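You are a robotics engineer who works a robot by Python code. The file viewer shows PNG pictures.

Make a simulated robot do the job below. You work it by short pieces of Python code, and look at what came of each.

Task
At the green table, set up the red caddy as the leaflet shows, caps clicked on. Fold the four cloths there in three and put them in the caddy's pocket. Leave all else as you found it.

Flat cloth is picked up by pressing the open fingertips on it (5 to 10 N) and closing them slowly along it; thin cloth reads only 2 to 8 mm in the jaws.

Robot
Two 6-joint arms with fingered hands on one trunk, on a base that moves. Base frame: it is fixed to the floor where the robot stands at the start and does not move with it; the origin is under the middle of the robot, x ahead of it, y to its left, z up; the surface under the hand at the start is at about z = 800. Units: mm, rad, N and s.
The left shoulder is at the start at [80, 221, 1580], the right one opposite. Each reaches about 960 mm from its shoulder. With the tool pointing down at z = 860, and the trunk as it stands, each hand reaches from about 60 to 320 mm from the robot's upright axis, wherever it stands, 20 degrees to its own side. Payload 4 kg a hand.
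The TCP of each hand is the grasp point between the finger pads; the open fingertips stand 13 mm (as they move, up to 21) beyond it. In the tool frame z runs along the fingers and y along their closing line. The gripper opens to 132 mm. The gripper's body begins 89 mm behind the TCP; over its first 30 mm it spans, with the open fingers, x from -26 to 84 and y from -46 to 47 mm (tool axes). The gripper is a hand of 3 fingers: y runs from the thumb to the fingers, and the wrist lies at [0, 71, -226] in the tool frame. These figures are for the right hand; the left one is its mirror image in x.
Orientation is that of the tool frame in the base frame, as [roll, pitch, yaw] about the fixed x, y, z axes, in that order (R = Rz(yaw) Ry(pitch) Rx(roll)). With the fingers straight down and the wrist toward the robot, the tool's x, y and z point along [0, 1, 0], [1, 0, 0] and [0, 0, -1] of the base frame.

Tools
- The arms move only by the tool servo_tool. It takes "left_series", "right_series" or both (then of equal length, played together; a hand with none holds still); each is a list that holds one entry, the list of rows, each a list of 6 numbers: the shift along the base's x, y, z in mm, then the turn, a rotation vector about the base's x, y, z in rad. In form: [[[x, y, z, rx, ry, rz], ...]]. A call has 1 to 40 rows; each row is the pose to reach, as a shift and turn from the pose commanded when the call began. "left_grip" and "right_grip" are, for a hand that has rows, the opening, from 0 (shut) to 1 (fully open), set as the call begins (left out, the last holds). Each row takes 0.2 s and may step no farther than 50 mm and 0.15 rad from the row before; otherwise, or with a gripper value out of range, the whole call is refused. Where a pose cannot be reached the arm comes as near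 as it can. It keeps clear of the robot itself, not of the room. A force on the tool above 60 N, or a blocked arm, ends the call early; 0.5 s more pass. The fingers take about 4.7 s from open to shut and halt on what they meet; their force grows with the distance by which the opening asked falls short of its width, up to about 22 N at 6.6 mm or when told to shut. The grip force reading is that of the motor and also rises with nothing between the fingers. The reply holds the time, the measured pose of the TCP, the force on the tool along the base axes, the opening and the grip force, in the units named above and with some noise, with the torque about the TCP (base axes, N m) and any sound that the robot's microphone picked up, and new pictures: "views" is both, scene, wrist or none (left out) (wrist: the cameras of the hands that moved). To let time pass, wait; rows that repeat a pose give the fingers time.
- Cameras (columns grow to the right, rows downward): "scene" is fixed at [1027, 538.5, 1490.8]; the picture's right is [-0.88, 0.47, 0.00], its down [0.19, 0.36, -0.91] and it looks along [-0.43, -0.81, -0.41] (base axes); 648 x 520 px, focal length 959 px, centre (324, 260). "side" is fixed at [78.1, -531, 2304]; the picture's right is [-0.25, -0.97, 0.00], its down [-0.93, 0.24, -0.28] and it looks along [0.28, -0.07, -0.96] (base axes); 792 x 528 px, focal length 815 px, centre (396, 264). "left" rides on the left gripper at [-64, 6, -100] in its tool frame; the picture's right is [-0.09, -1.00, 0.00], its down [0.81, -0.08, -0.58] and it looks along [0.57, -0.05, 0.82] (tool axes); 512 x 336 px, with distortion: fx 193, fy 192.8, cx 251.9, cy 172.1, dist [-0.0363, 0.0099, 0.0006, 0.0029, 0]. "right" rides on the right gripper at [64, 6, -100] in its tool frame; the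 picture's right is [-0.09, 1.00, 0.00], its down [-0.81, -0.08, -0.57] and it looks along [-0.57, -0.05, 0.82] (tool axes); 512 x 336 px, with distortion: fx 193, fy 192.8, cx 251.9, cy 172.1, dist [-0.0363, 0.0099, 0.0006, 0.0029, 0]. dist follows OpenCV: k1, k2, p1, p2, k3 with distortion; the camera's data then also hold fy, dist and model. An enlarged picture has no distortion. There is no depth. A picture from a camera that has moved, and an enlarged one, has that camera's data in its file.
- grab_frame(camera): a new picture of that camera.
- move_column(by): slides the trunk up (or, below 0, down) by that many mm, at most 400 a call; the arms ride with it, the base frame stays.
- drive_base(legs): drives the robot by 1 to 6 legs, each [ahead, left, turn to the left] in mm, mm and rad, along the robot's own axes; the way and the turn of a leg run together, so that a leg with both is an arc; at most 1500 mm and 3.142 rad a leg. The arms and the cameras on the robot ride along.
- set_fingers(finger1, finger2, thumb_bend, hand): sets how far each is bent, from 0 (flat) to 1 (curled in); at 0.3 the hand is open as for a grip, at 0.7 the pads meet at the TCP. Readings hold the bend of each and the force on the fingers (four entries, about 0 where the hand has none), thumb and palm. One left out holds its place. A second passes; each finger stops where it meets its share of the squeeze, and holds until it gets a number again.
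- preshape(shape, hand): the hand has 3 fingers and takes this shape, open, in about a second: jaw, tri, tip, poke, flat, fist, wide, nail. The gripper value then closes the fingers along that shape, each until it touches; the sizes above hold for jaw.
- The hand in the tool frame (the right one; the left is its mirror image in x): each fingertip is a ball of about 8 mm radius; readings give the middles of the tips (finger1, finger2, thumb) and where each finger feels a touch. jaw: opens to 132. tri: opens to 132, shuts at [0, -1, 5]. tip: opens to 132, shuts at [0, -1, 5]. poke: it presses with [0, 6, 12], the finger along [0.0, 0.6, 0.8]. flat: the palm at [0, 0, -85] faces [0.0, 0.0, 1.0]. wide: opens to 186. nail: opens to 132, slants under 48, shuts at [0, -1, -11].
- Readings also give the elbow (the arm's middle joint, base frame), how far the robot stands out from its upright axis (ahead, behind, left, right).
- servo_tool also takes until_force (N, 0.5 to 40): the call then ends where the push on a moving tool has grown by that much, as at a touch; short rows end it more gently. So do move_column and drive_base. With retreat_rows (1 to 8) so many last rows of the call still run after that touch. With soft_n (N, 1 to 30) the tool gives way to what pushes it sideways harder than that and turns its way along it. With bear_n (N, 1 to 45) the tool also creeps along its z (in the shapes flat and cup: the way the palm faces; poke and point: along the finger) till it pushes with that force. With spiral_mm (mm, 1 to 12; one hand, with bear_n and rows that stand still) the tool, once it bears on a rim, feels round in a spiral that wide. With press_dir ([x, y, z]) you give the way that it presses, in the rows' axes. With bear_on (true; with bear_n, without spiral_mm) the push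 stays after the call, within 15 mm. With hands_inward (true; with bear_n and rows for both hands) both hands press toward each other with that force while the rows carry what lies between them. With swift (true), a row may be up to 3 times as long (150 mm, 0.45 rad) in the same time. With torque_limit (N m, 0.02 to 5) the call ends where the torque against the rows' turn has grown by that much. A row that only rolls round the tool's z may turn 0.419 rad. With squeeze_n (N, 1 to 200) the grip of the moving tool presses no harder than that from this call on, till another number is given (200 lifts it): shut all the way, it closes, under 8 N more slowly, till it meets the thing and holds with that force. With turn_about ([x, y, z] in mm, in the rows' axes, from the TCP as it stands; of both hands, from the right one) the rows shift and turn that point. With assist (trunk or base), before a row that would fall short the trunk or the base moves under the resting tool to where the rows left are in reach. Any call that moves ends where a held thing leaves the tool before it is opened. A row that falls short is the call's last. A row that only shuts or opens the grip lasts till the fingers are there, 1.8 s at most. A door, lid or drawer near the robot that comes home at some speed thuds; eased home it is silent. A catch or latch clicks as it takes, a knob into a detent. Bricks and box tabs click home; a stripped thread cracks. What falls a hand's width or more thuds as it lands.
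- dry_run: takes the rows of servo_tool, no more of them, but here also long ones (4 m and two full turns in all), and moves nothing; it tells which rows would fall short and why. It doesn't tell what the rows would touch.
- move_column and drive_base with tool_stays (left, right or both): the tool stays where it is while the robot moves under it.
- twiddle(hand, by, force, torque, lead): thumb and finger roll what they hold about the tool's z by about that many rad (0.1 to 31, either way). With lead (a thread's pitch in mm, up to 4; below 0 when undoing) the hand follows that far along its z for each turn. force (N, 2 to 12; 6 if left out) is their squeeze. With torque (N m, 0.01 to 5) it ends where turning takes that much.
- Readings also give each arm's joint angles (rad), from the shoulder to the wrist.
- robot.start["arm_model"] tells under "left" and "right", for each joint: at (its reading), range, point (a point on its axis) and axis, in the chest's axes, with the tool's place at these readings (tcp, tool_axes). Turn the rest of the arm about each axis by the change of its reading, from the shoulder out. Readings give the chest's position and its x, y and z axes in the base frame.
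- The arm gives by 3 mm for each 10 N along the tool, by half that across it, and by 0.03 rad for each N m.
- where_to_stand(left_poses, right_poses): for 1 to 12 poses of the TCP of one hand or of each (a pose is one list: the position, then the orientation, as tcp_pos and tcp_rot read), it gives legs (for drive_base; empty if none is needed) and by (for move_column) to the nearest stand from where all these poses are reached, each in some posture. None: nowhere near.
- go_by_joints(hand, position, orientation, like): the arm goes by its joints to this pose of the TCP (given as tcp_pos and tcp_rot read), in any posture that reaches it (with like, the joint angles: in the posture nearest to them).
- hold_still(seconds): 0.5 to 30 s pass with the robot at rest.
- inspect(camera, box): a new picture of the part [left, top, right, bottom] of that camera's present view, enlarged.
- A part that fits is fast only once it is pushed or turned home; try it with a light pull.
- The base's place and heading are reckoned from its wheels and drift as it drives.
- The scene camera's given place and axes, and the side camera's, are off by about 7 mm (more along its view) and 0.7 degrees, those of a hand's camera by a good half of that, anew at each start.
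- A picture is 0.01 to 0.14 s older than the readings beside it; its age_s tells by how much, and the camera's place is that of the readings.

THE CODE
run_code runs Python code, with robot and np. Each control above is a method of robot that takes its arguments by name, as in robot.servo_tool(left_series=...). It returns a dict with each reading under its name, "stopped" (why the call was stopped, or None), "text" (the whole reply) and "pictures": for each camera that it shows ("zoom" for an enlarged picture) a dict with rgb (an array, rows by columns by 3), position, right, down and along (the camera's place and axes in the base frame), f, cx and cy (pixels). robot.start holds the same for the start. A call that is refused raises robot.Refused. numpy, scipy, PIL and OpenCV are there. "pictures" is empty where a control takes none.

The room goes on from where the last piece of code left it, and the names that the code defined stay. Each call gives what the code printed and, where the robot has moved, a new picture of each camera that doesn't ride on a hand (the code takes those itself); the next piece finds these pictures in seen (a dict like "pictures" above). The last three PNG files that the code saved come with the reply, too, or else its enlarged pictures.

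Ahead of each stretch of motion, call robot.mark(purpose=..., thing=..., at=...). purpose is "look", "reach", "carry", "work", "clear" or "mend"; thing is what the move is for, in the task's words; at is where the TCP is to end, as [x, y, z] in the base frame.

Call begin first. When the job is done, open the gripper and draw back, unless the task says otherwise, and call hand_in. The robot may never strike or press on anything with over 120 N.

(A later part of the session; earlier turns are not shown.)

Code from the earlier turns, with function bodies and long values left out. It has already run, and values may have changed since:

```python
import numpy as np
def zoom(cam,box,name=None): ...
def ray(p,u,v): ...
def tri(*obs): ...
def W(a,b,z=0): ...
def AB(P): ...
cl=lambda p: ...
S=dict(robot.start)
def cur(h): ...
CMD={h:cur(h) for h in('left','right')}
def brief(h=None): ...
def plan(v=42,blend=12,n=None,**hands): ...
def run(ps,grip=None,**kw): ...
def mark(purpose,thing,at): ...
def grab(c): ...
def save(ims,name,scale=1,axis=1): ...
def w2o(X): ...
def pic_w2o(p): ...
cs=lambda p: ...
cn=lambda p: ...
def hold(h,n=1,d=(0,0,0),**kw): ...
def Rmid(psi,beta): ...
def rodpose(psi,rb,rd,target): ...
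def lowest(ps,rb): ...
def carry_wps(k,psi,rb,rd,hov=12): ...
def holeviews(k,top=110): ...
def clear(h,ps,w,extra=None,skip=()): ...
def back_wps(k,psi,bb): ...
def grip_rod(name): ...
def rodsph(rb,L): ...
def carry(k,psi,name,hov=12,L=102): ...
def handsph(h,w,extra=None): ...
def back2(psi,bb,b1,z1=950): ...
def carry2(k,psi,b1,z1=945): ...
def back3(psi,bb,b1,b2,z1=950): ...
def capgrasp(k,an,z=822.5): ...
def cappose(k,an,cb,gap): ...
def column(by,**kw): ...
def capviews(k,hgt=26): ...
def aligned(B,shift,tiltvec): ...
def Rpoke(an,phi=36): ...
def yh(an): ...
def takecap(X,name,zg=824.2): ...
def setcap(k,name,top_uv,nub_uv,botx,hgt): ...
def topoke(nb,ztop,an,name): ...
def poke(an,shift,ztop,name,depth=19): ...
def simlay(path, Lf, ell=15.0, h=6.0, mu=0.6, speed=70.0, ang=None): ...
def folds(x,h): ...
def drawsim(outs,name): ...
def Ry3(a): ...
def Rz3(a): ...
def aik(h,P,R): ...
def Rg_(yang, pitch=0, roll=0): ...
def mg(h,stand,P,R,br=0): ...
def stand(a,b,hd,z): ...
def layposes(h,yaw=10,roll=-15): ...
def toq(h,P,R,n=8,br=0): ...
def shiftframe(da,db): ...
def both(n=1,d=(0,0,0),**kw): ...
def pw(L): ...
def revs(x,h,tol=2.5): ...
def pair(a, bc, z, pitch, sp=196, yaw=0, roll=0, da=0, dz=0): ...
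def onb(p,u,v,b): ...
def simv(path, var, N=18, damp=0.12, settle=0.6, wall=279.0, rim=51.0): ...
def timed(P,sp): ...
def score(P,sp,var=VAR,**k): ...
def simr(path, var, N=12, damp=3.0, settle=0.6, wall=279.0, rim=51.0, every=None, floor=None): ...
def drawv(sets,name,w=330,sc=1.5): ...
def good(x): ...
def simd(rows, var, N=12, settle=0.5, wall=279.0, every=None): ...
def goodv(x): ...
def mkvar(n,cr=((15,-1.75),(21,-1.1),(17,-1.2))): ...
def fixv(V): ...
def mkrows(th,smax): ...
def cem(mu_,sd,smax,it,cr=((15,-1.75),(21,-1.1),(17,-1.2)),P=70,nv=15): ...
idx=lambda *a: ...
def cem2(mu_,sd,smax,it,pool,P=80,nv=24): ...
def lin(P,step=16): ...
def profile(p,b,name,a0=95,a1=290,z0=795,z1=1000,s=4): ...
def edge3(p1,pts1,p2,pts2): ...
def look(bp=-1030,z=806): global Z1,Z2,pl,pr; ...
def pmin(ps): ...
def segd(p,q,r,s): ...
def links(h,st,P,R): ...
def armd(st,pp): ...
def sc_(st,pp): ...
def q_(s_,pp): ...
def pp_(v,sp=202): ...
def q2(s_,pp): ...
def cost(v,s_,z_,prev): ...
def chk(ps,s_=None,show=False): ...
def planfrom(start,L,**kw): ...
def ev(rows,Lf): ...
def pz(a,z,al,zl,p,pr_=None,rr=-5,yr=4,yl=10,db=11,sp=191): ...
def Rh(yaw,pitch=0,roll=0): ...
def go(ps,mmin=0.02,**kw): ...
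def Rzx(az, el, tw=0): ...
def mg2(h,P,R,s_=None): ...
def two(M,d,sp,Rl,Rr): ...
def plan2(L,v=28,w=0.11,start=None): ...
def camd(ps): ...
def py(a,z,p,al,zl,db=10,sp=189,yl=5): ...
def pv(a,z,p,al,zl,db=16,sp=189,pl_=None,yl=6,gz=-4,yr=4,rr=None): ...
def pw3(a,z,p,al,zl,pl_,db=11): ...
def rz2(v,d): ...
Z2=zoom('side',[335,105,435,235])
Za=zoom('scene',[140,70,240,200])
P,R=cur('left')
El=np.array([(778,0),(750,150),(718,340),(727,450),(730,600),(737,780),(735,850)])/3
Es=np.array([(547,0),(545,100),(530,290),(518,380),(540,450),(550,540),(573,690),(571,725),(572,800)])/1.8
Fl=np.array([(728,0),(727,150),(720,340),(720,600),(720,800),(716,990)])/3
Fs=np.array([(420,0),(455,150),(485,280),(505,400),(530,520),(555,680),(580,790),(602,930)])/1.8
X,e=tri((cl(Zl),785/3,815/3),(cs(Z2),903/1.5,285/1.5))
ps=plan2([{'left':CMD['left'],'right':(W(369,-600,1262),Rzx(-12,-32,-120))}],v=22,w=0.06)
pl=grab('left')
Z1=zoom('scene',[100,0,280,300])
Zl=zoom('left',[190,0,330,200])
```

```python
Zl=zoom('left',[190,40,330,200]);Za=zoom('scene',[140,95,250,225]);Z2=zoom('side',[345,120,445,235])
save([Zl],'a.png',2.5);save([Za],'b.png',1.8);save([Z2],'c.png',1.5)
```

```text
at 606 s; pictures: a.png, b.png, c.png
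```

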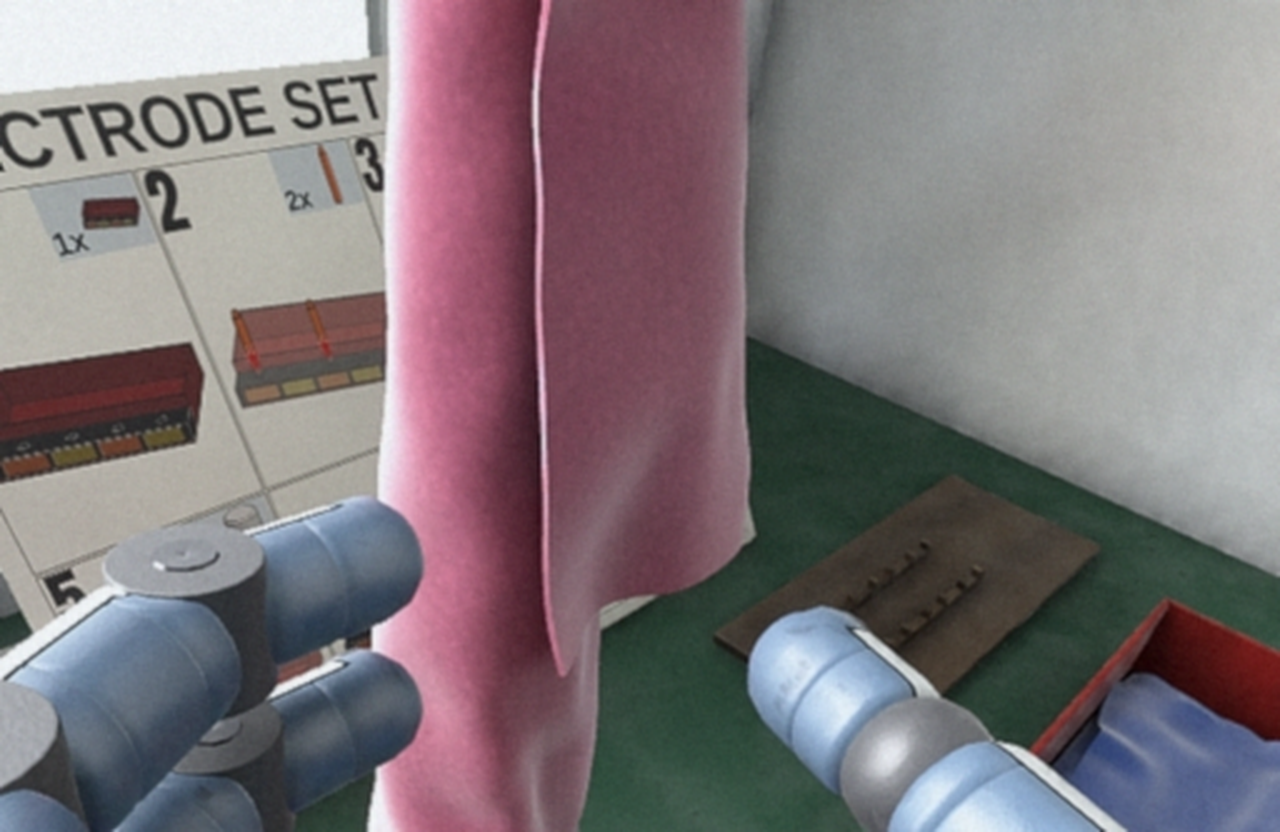

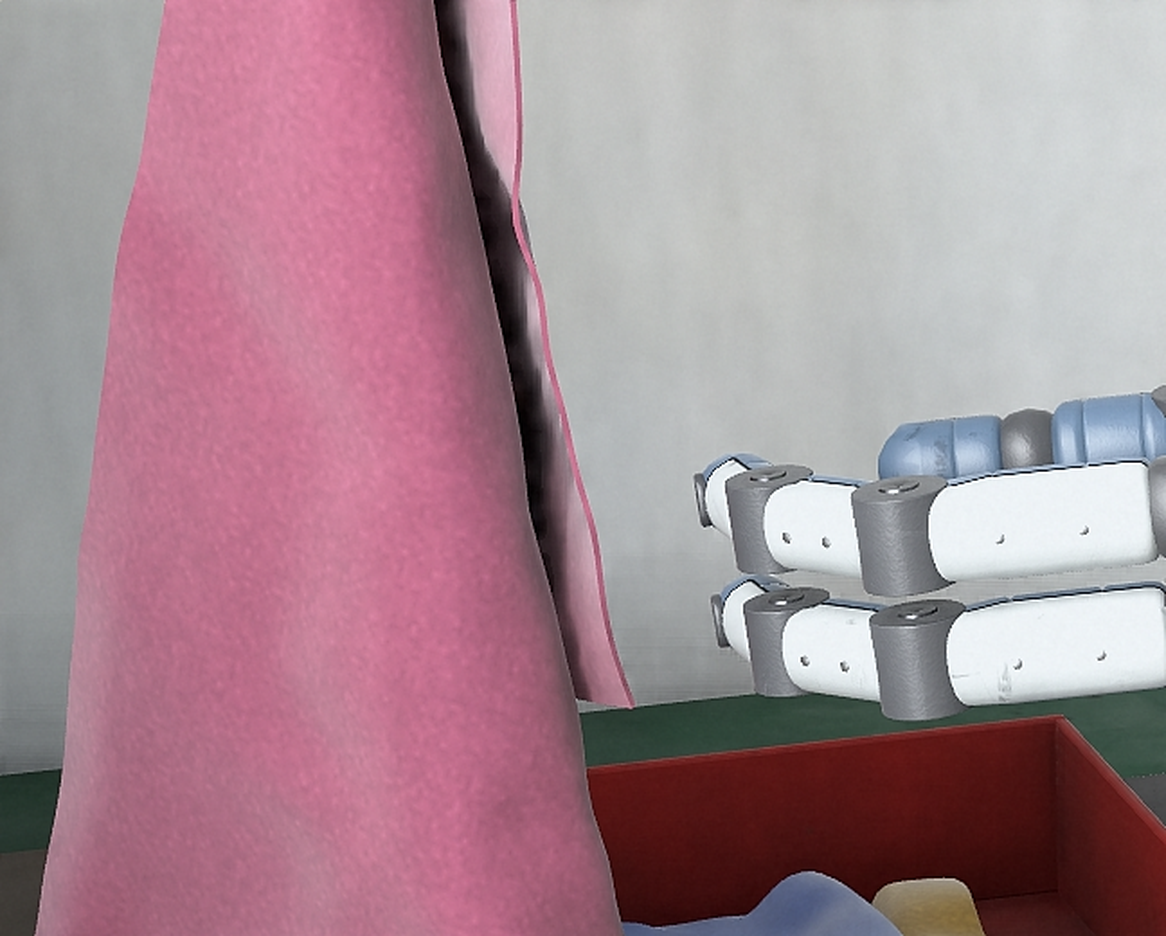

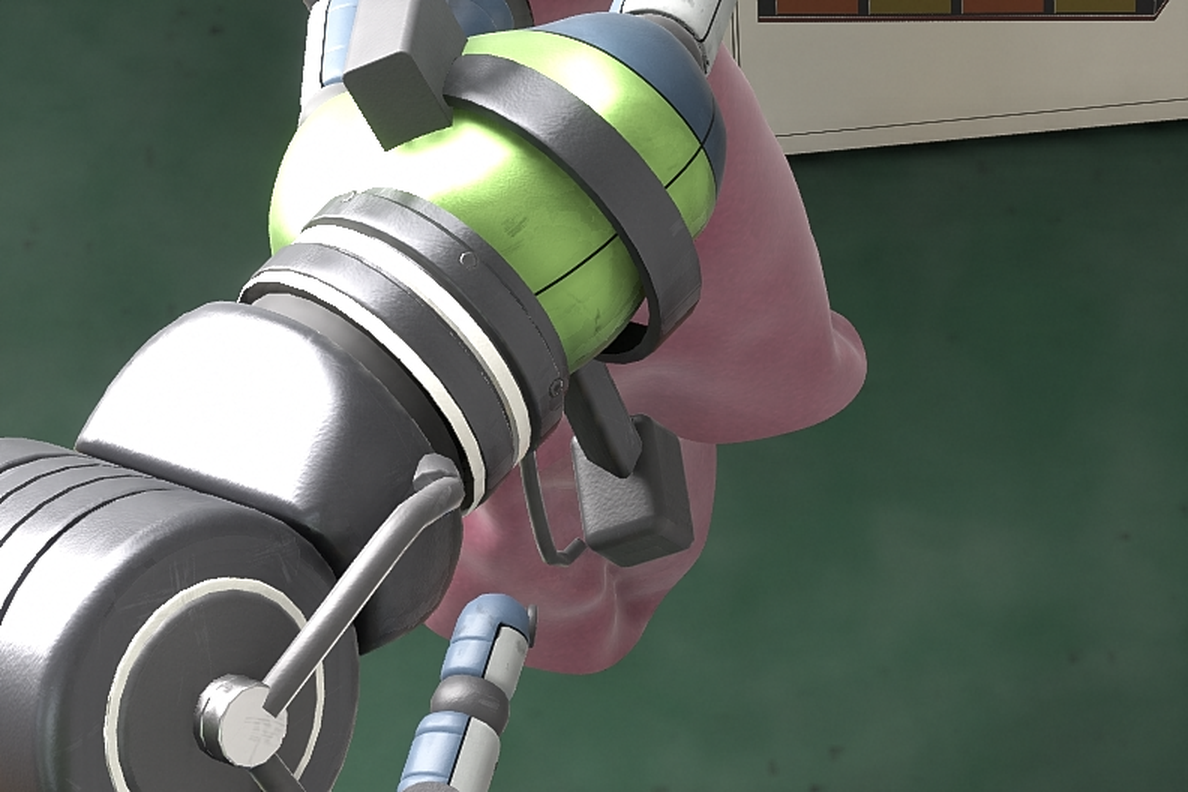

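```python
P,R=cur('left')
X,e=tri((cl(Zl),563/2.5,676/2.5),(cn(Za),632/1.8,708/1.8));print('D',AB(X),e,((X-P)@R).round(1))
El=np.array([(537,100),(540,300),(545,450),(547,590)])/2.5
Es=np.array([(513,0),(520,100),(515,215),(537,280),(548,370),(570,450),(592,530),(607,630),(632,708)])/1.8
for o in edge3(cl(Zl),El,cn(Za),Es): print(o,((W(*o[0])-P)@R).round(1))
print('long edge')
for o in edge3(cn(Za),np.array([(600,702),(578,698)])/1.8,cl(Zl),np.array([(563,676),(575,665),(590,630),(602,607),(640,597),(690,588),(735,555)])/2.5): print(o,((W(*o[0])-P)@R).round(1))
for o in edge3(cl(Zl),np.array([(640,597),(690,588),(735,555)])/2.5,cs(Z2),np.array([(640,415),(690,440),(760,438),(820,422),(860,390),(866,355)])/1.5): print(o,((W(*o[0])-P)@R).round(1))
# tube tangents at the grasp level, in tool y,z
def line(p,u,v,ds):
    o,d=ray(p,u,v);return [((o+d*s-P)@R).round(1) for s in ds]
print('left sil',line(cl(Zl),380/2.5,480/2.5,(180,210,240)))
o,d=ray(cn(Za),555/1.8,600/1.8);s0=(X-o)@d
print('scene sil',line(cn(Za),555/1.8,600/1.8,(s0-30,s0-15,s0,s0+15)))
```

```text
D [ 328.39 -588.21 1040.  ] [0.7, 0.7] [38.6  0.7 57.2]
(array([ 345.7, -591.1, 1136. ]), np.float64(0.2)) [-58.4  11.3  57.9]
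(array([ 341.9, -589.9, 1109.2]), np.float64(0.3)) [-31.4   9.3  58.1]
(array([ 337. , -588.1, 1085.5]), np.float64(0.0)) [-7.3  7.  56.7]
(array([ 333.4, -587.3, 1058.1]), np.float64(0.1)) [20.3  4.9 57.5]
long edge
(array([ 332.7, -598.8, 1038.7]), np.float64(0.1)) [38.4 -3.5 68. ]
(array([ 335.9, -604.1, 1038.1]), np.float64(0.1)) [38.2 -4.8 74. ]
(array([ 340.2, -625.3, 1033.5]), np.float64(0.3)) [ 40.2 -16.2  92.9]
(array([ 337.7, -641.2, 1029.9]), np.float64(0.0)) [ 42.4 -28.9 103.1]
(array([ 340. , -662.1, 1028.9]), np.float64(0.8)) [ 41.1 -41.5 119.9]
left sil [array([ 1.3, 35.4, 57.8]), array([13.3, 40.7, 84.7]), array([ 25.4,  45.9, 111.7])]
scene sil [array([ 8.6, 26.4, 52.6]), array([12.3, 14.7, 61.3]), array([15.9,  3. , 69.9]), array([19.6, -8.7, 78.6])]
at 606 s; pictures: none, as the robot has not moved
```

```python
P0,R0=CMD['left'];Rl1=Rzx(-53,-8,-90)
wp=[(P0+R@np.array([14,3.5,34]),Rl1),(P0+R@np.array([16.6,1.2,53]),Rl1),(P0+R@np.array([16.6,-3,70]),Rl1)]
ps=plan(v=11,blend=6,left=wp);print(len(ps['left']),camd({'left':ps['left'],'right':[CMD['right']]*len(ps['left'])}))
mark('reach','pink cloth',wp[-1][0])
go(ps,0.05,grip={'left':0.125});robot.hold_still(seconds=0.5)
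Zl=zoom('left',[190,70,330,230]);Za=zoom('scene',[140,95,250,225])
save([Zl],'a.png',2.5);save([Za],'b.png',1.8);brief('left')
```

```text
9 [153. 153. 154. 155. 154. 152. 150. 148. 147.]
{'n': 9, 'l': (np.float64(0.24), 2), 'r': (np.float64(0.48), 0), 'd': (263, 0)}
t=609.1 stop=None
left: ab=[ 335.8  -602.28 1059.8 ] F=[0.6, 2.2, -0.2] M=[-0.11, -0.03, -0.26] w=17.7 gf=0.2 ff=[0.1, 0.0, 0.0, 0.0, 0.0, 0.1] tips=[[-11.9, 16.0, 4.1], [12.0, 15.7, 5.4], [0.4, -17.2, 3.7]] q=[-0.04, -0.161, 0.0, 1.88, 1.395, -1.201, 0.291]
at 610 s; pictures: scene, side, a.png, b.png
```

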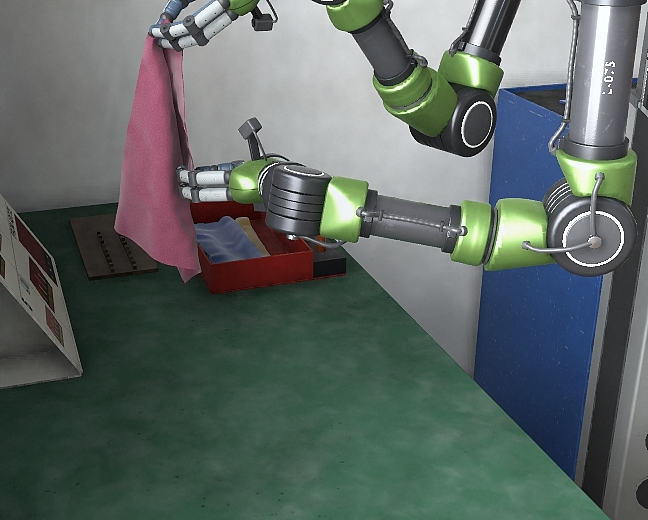

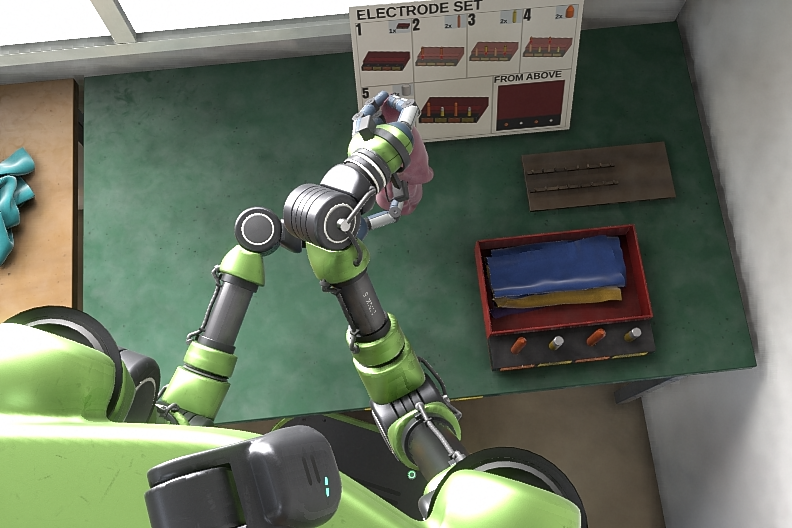

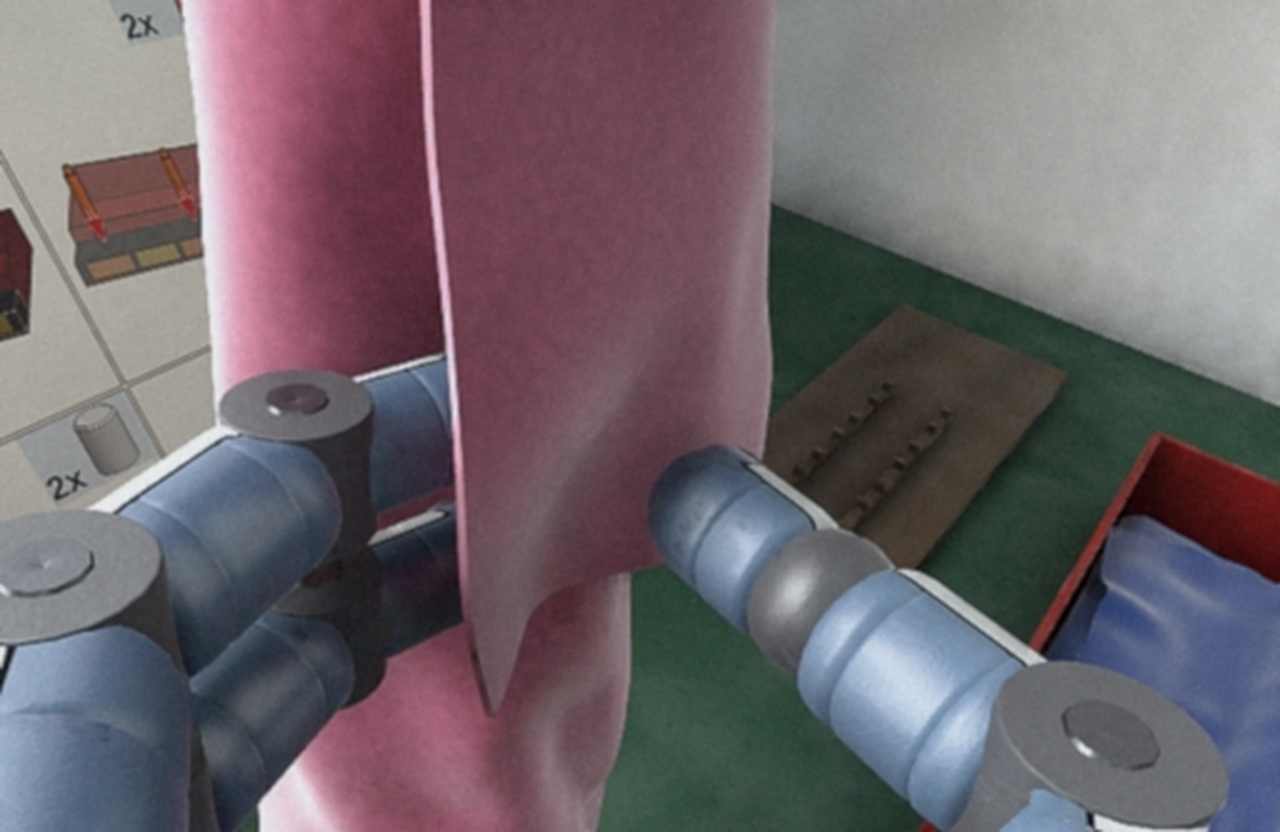

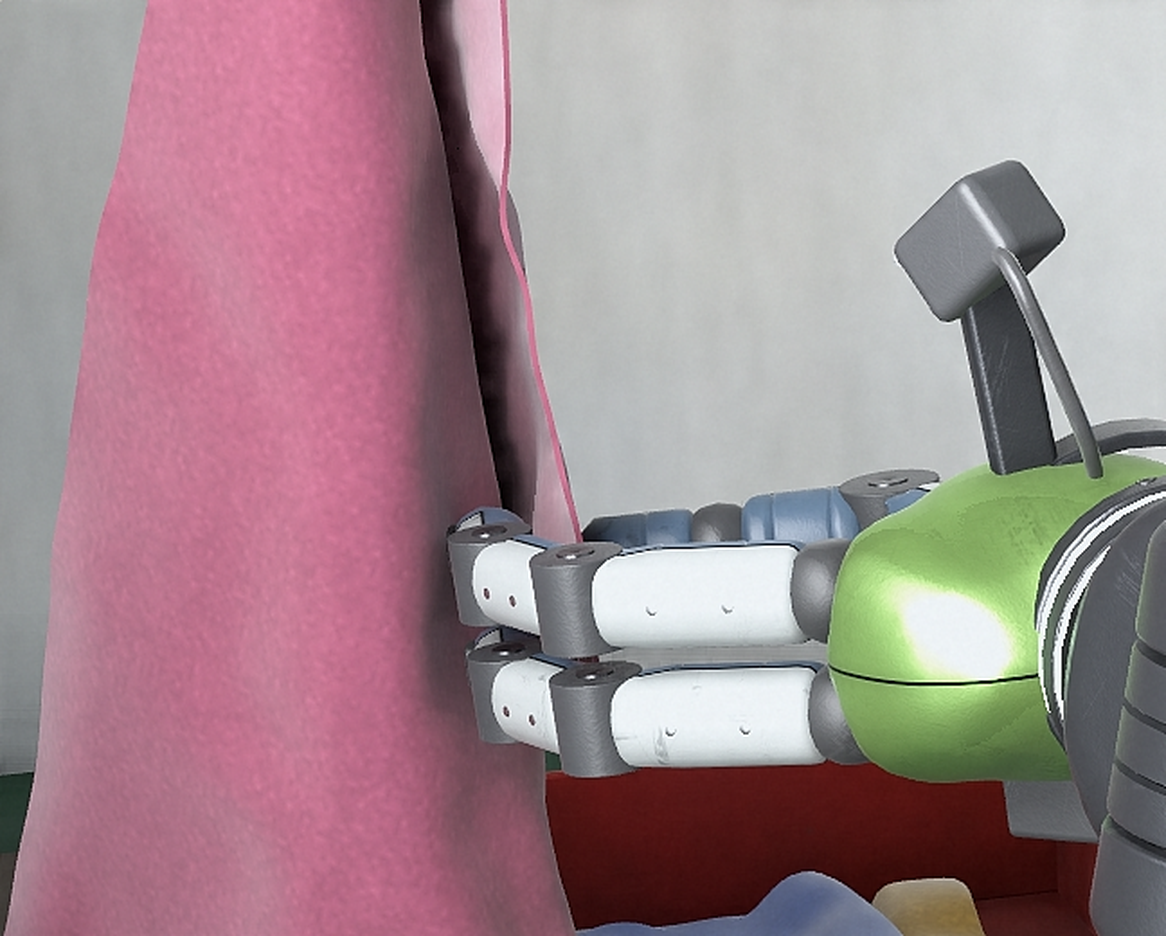

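```python
P,R=cur('left')
El=np.array([(426,0),(432,150),(445,300),(458,420),(465,600)])/2.5
Es=np.array([(503,0),(508,100),(503,210),(524,280),(535,370),(557,450),(577,530),(592,630),(612,708)])/1.8
for o in edge3(cl(Zl),El,cn(Za),Es): print(o,((W(*o[0])-P)@R).round(1))
o,d=ray(cl(Zl),492/2.5,714/2.5);s=(1040-o[2])/d[2];print('corner',((o+d*s-P)@R).round(1))
for u,v in ((520,640),(545,598),(630,572)):
    o,d=ray(cl(Zl),u/2.5,v/2.5);s=(1037-o[2])/d[2];print('long',((o+d*s-P)@R).round(1))
```

```text
(array([ 345.8, -588.2, 1120.3]), np.float64(0.5)) [-59.1  16.6 -13.6]
(array([ 344.7, -587.3, 1108.6]), np.float64(0.0)) [-47.4  16.3 -13.3]
(array([ 342.1, -586. , 1095.3]), np.float64(0.6)) [-33.8  15.  -14. ]
(array([ 339.7, -585.2, 1082.8]), np.float64(0.3)) [-21.2  13.5 -14.3]
(array([ 337. , -583.3, 1059.2]), np.float64(0.5)) [  2.6  12.5 -14.1]
corner [ 21.9   8.8 -13.2]
long [22.7  6.2  2.3]
long [21.5  3.1 10.7]
long [20.5 -9.7 17.3]
at 610 s; pictures: none, as the robot has not moved
```

```python
P0,R0=CMD['left']
mark('reach','pink cloth',P0+R0@np.array([0,3,-4.]))
run({'left':[(P0+R0@np.array([0,1.5,-2.5]),R0),(P0+R0@np.array([0,3,-4.]),R0)]+[(P0+R0@np.array([0,3,-4.]),R0)]*3},grip={'left':0.0},squeeze_n=12)
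if S['left_gripper_force']<9: hold('left',2)
Zl=zoom('left',[190,70,330,230]);Za=zoom('scene',[140,95,250,225])
save([Zl],'a.png',2.5);save([Za],'b.png',1.8);brief()
```

```text
t=611.4 stop=None
left: ab=[ 335.61 -597.56 1060.4 ] F=[-0.1, 1.6, 0.3] M=[-0.11, -0.07, -0.09] w=0.0 gf=11.9 ff=[0.0, 0.0, 0.0, 0.0, 0.1, 0.1] tips=[[-12.7, 4.0, 5.6], [11.6, 4.6, 7.2], [-0.3, -8.6, 4.7]] q=[-0.028, -0.168, 0.0, 1.887, 1.396, -1.215, 0.291]
right: ab=[ 369.12 -600.77 1261.1 ] F=[-0.3, -0.9, -0.7] M=[0.01, -0.08, 0.17] w=0.0 gf=12.2 ff=[0.1, 0.0, 0.0, 0.0, 0.1, 0.0] tips=[[12.2, 2.6, 6.0], [-12.0, 3.2, 5.8], [0.1, -5.7, 3.7]] q=[-0.78, 0.344, 0.0, 2.098, -1.178, -1.433, -1.66]
at 613 s; pictures: scene, side, a.png, b.png
```

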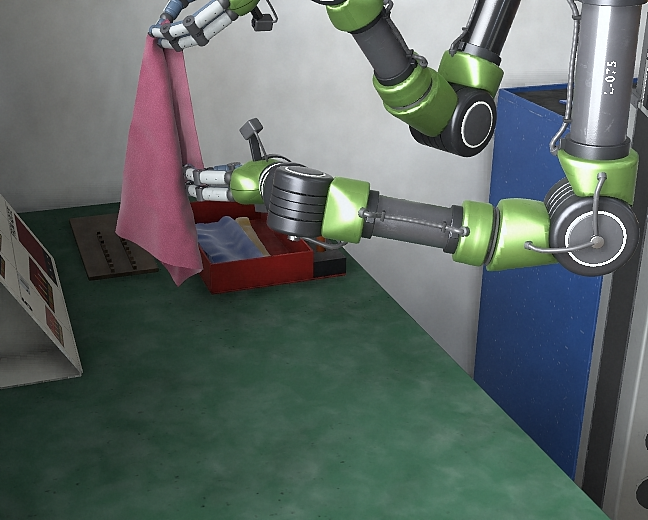

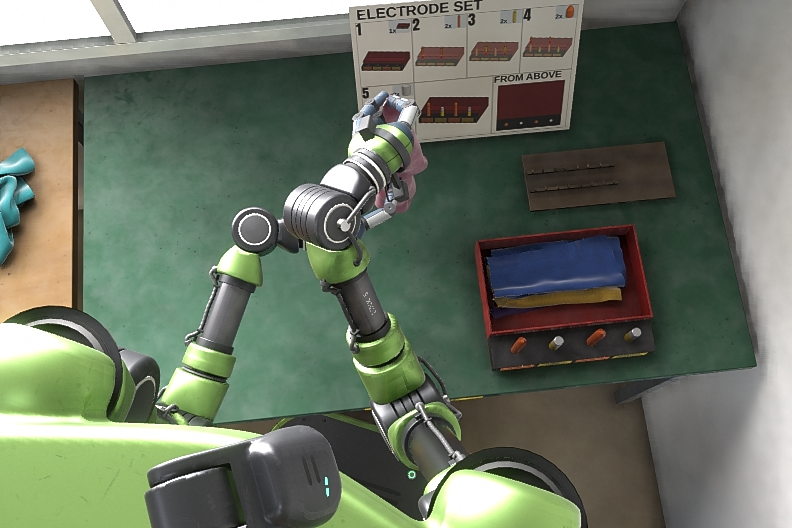

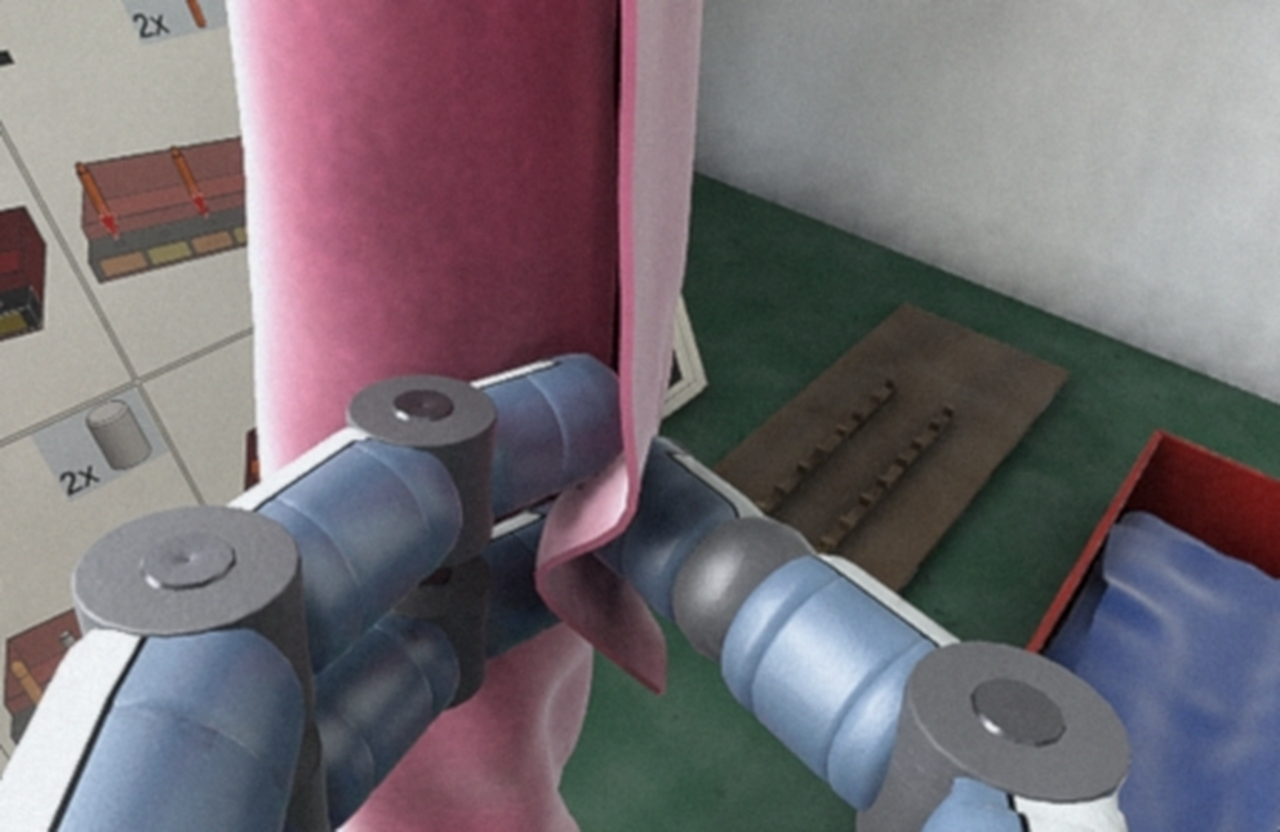

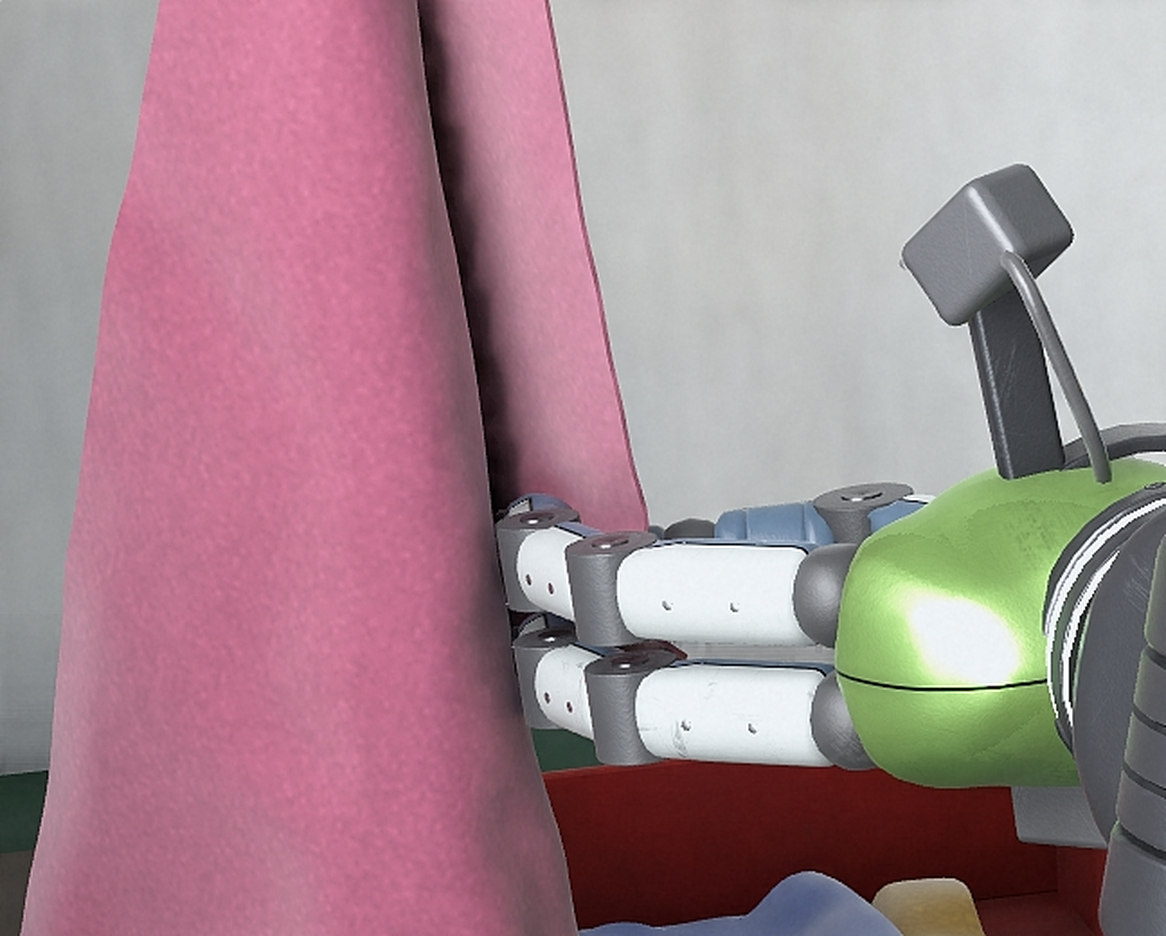

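```python
def dd(th,az): return [np.cos(np.radians(th))*np.cos(np.radians(az)),np.cos(np.radians(th))*np.sin(np.radians(az)),np.sin(np.radians(th))]
SP=196
L=[two((345,-600,1176),dd(-64,132),198,Rzx(-46,-13,-73),Rzx(-6,-27,-94)),
   two((328,-630,1198),dd(-36,114),197,Rzx(-26,-16,-44),Rzx(4,-21,-55)),
   two((295,-725,1215),dd(-10,98),SP,Rzx(-11,-16,-18),Rzx(7,-16,-23)),
   pv(225,1207,74,225,1207,db=12,sp=SP)]
ps=plan2(L,v=30,w=0.11)
print(chk(ps,show=True));print(camd(ps))
print(clear('right',ps['right'],0),clear('left',ps['left'],0))
```

```text
[[  0.26   0.26   0.26   0.26   0.27   0.27   0.28   0.3    0.25   0.21   0.17   0.13   0.12   0.13   0.16   0.2    0.14   0.11   0.1    0.09   0.1
    0.11   0.12   0.13   0.15   0.17]
 [  0.48   0.47   0.47   0.46   0.45   0.43   0.41   0.39   0.36   0.34   0.3    0.27   0.24   0.21   0.19   0.17   0.16   0.15   0.15   0.15   0.15
    0.15   0.16   0.16   0.16   0.17]
 [272.61 270.46 267.97 264.17 260.09 256.87 254.36 252.08 249.85 247.6  244.94 241.38 238.23 236.8  234.94 231.2  225.09 217.83 211.21 205.03 199.12
  193.32 187.52 181.61 175.46 168.88]]
{'n': 26, 'l': (np.float64(0.09), 19), 'r': (np.float64(0.15), 19), 'd': (169, 25)}
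[144. 139. 134. 130. 126. 123. 121. 120. 119. 118. 116. 113. 110. 106. 102.  97.  92.  87.  84.  82.  80.  79.  78.  77.  75.  73.]
{} {}
at 613 s; pictures: none, as the robot has not moved
```

```python
mark('carry','pink cloth',L[-1]['right'][0])
go(ps,0.05);robot.hold_still(seconds=1.5);brief()
Z1=zoom('scene',[130,20,370,310]);Z2=zoom('side',[455,190,685,380]);pl=grab('left');pr=grab('right')
save([Z1],'a.png',1.8);save([Z2],'b.png',1.5);save([pl,pr],'c.png',1.5)
```

```text
{'n': 26, 'l': (np.float64(0.09), 19), 'r': (np.float64(0.15), 19), 'd': (169, 25)}
t=619.2 stop=None
left: ab=[ 223.47 -793.47 1205.1 ] F=[-1.4, 1.7, -0.6] M=[-0.2, -0.22, -0.18] w=0.0 gf=11.5 ff=[0.0, 0.0, 0.0, 0.0, 0.0, 0.0] tips=[[-11.7, 1.8, 6.5], [11.6, 3.2, 6.0], [0.1, -6.6, 4.6]] q=[-1.045, 0.518, 0.0, 1.728, -0.562, -1.843, 1.218]
right: ab=[ 224.63 -990.86 1206.1 ] F=[0.0, -1.1, -0.2] M=[0.0, -0.07, 0.22] w=0.0 gf=12.2 ff=[0.0, 0.0, 0.0, 0.1, 0.1, 0.1] tips=[[12.2, 2.6, 6.0], [-12.0, 3.2, 5.8], [0.1, -5.7, 3.7]] q=[0.52, 0.257, 0.0, 2.159, 0.349, -1.84, -0.827]
at 622 s; pictures: scene, side, a.png, b.png, c.png
```

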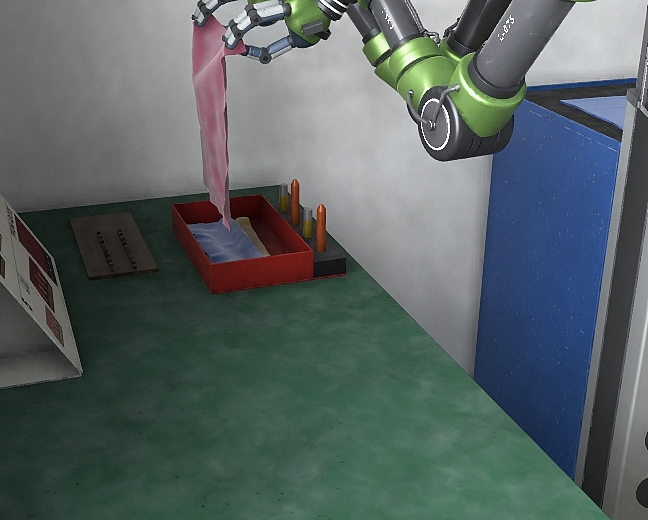

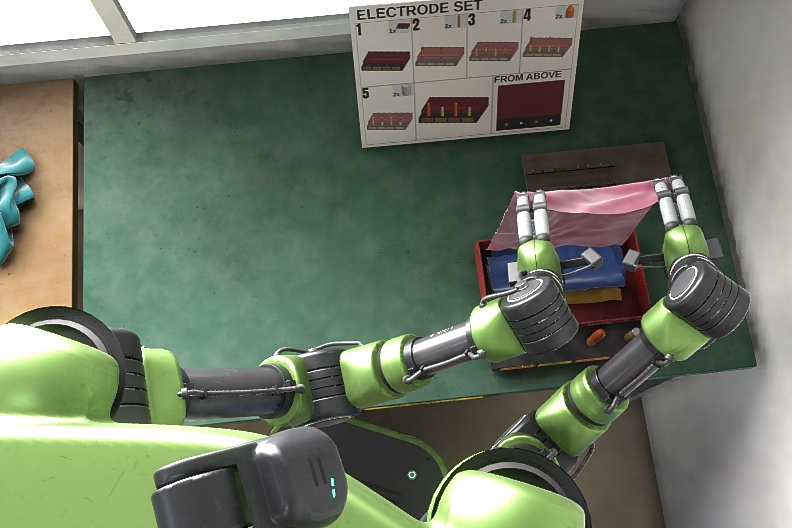

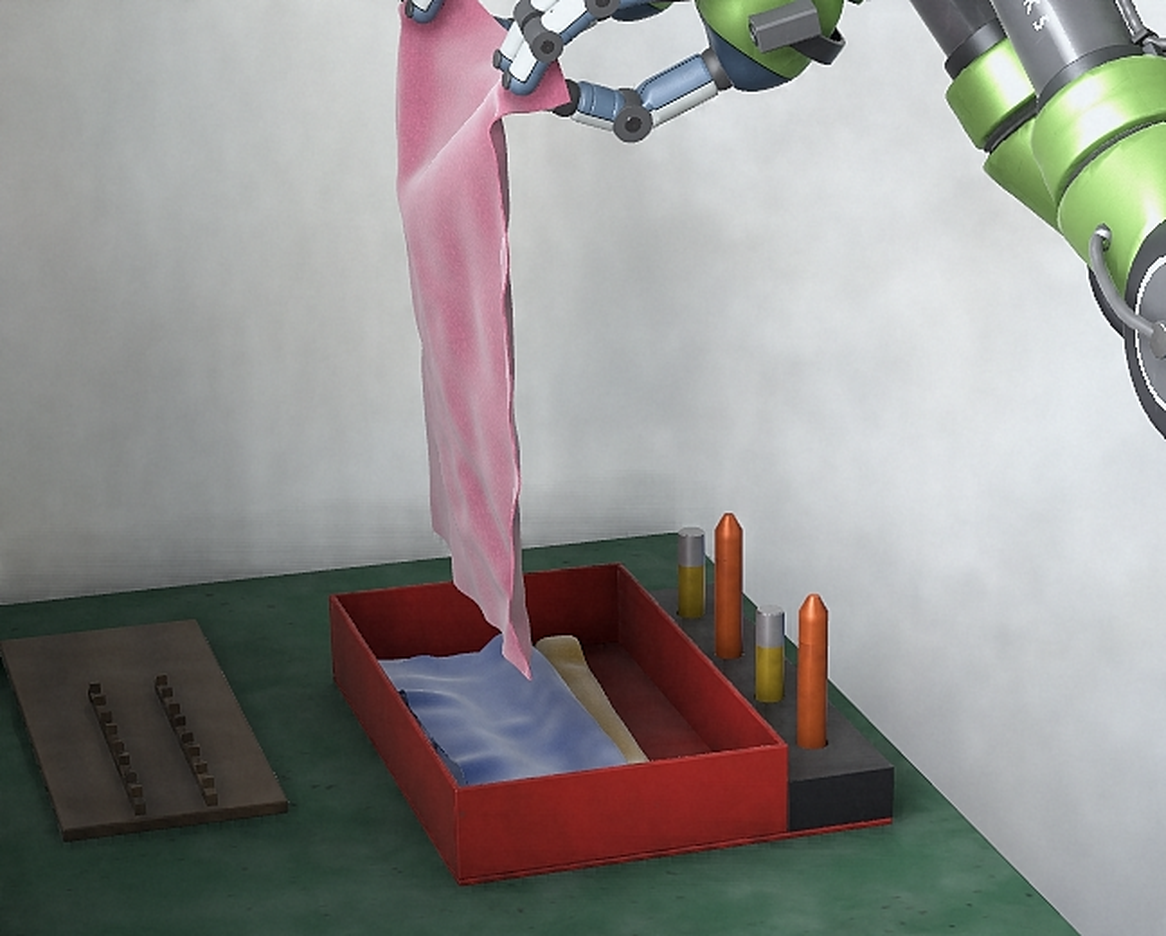

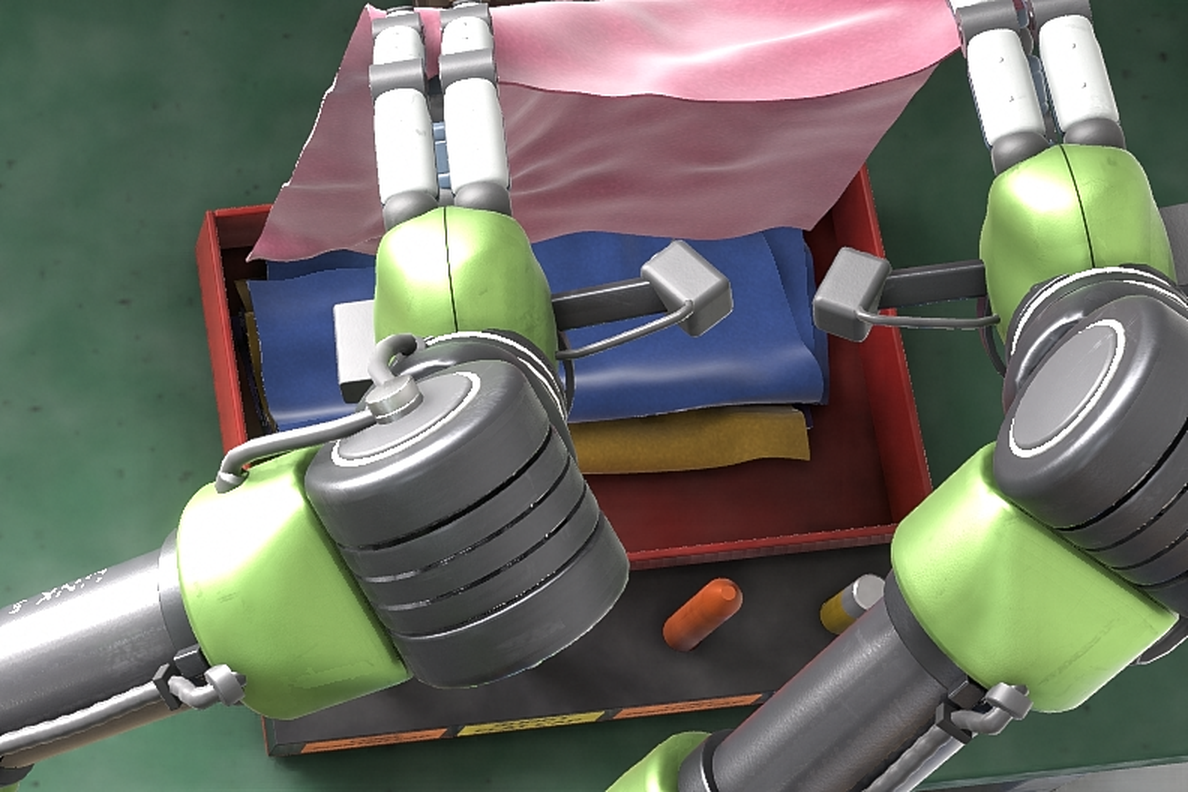

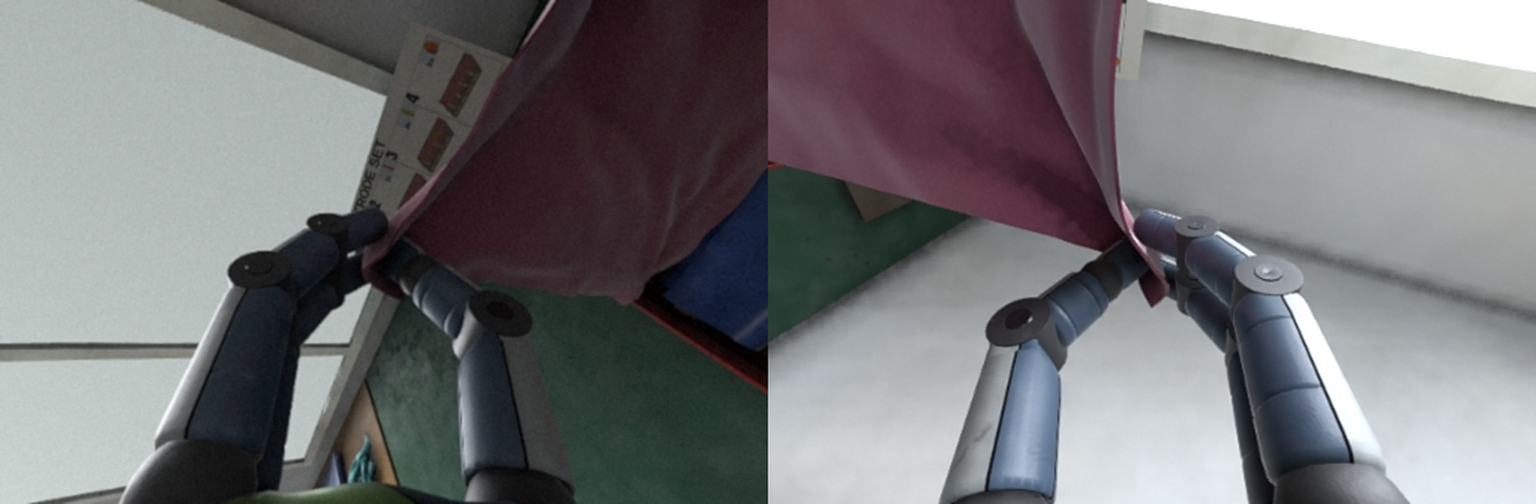

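```python
Z1=zoom('scene',[170,160,300,270]);Z2=zoom('side',[470,215,650,335])
save([Z1],'a.png',1.8);save([Z2],'b.png',1.5)
```

```text
at 622 s; pictures: a.png, b.png
```

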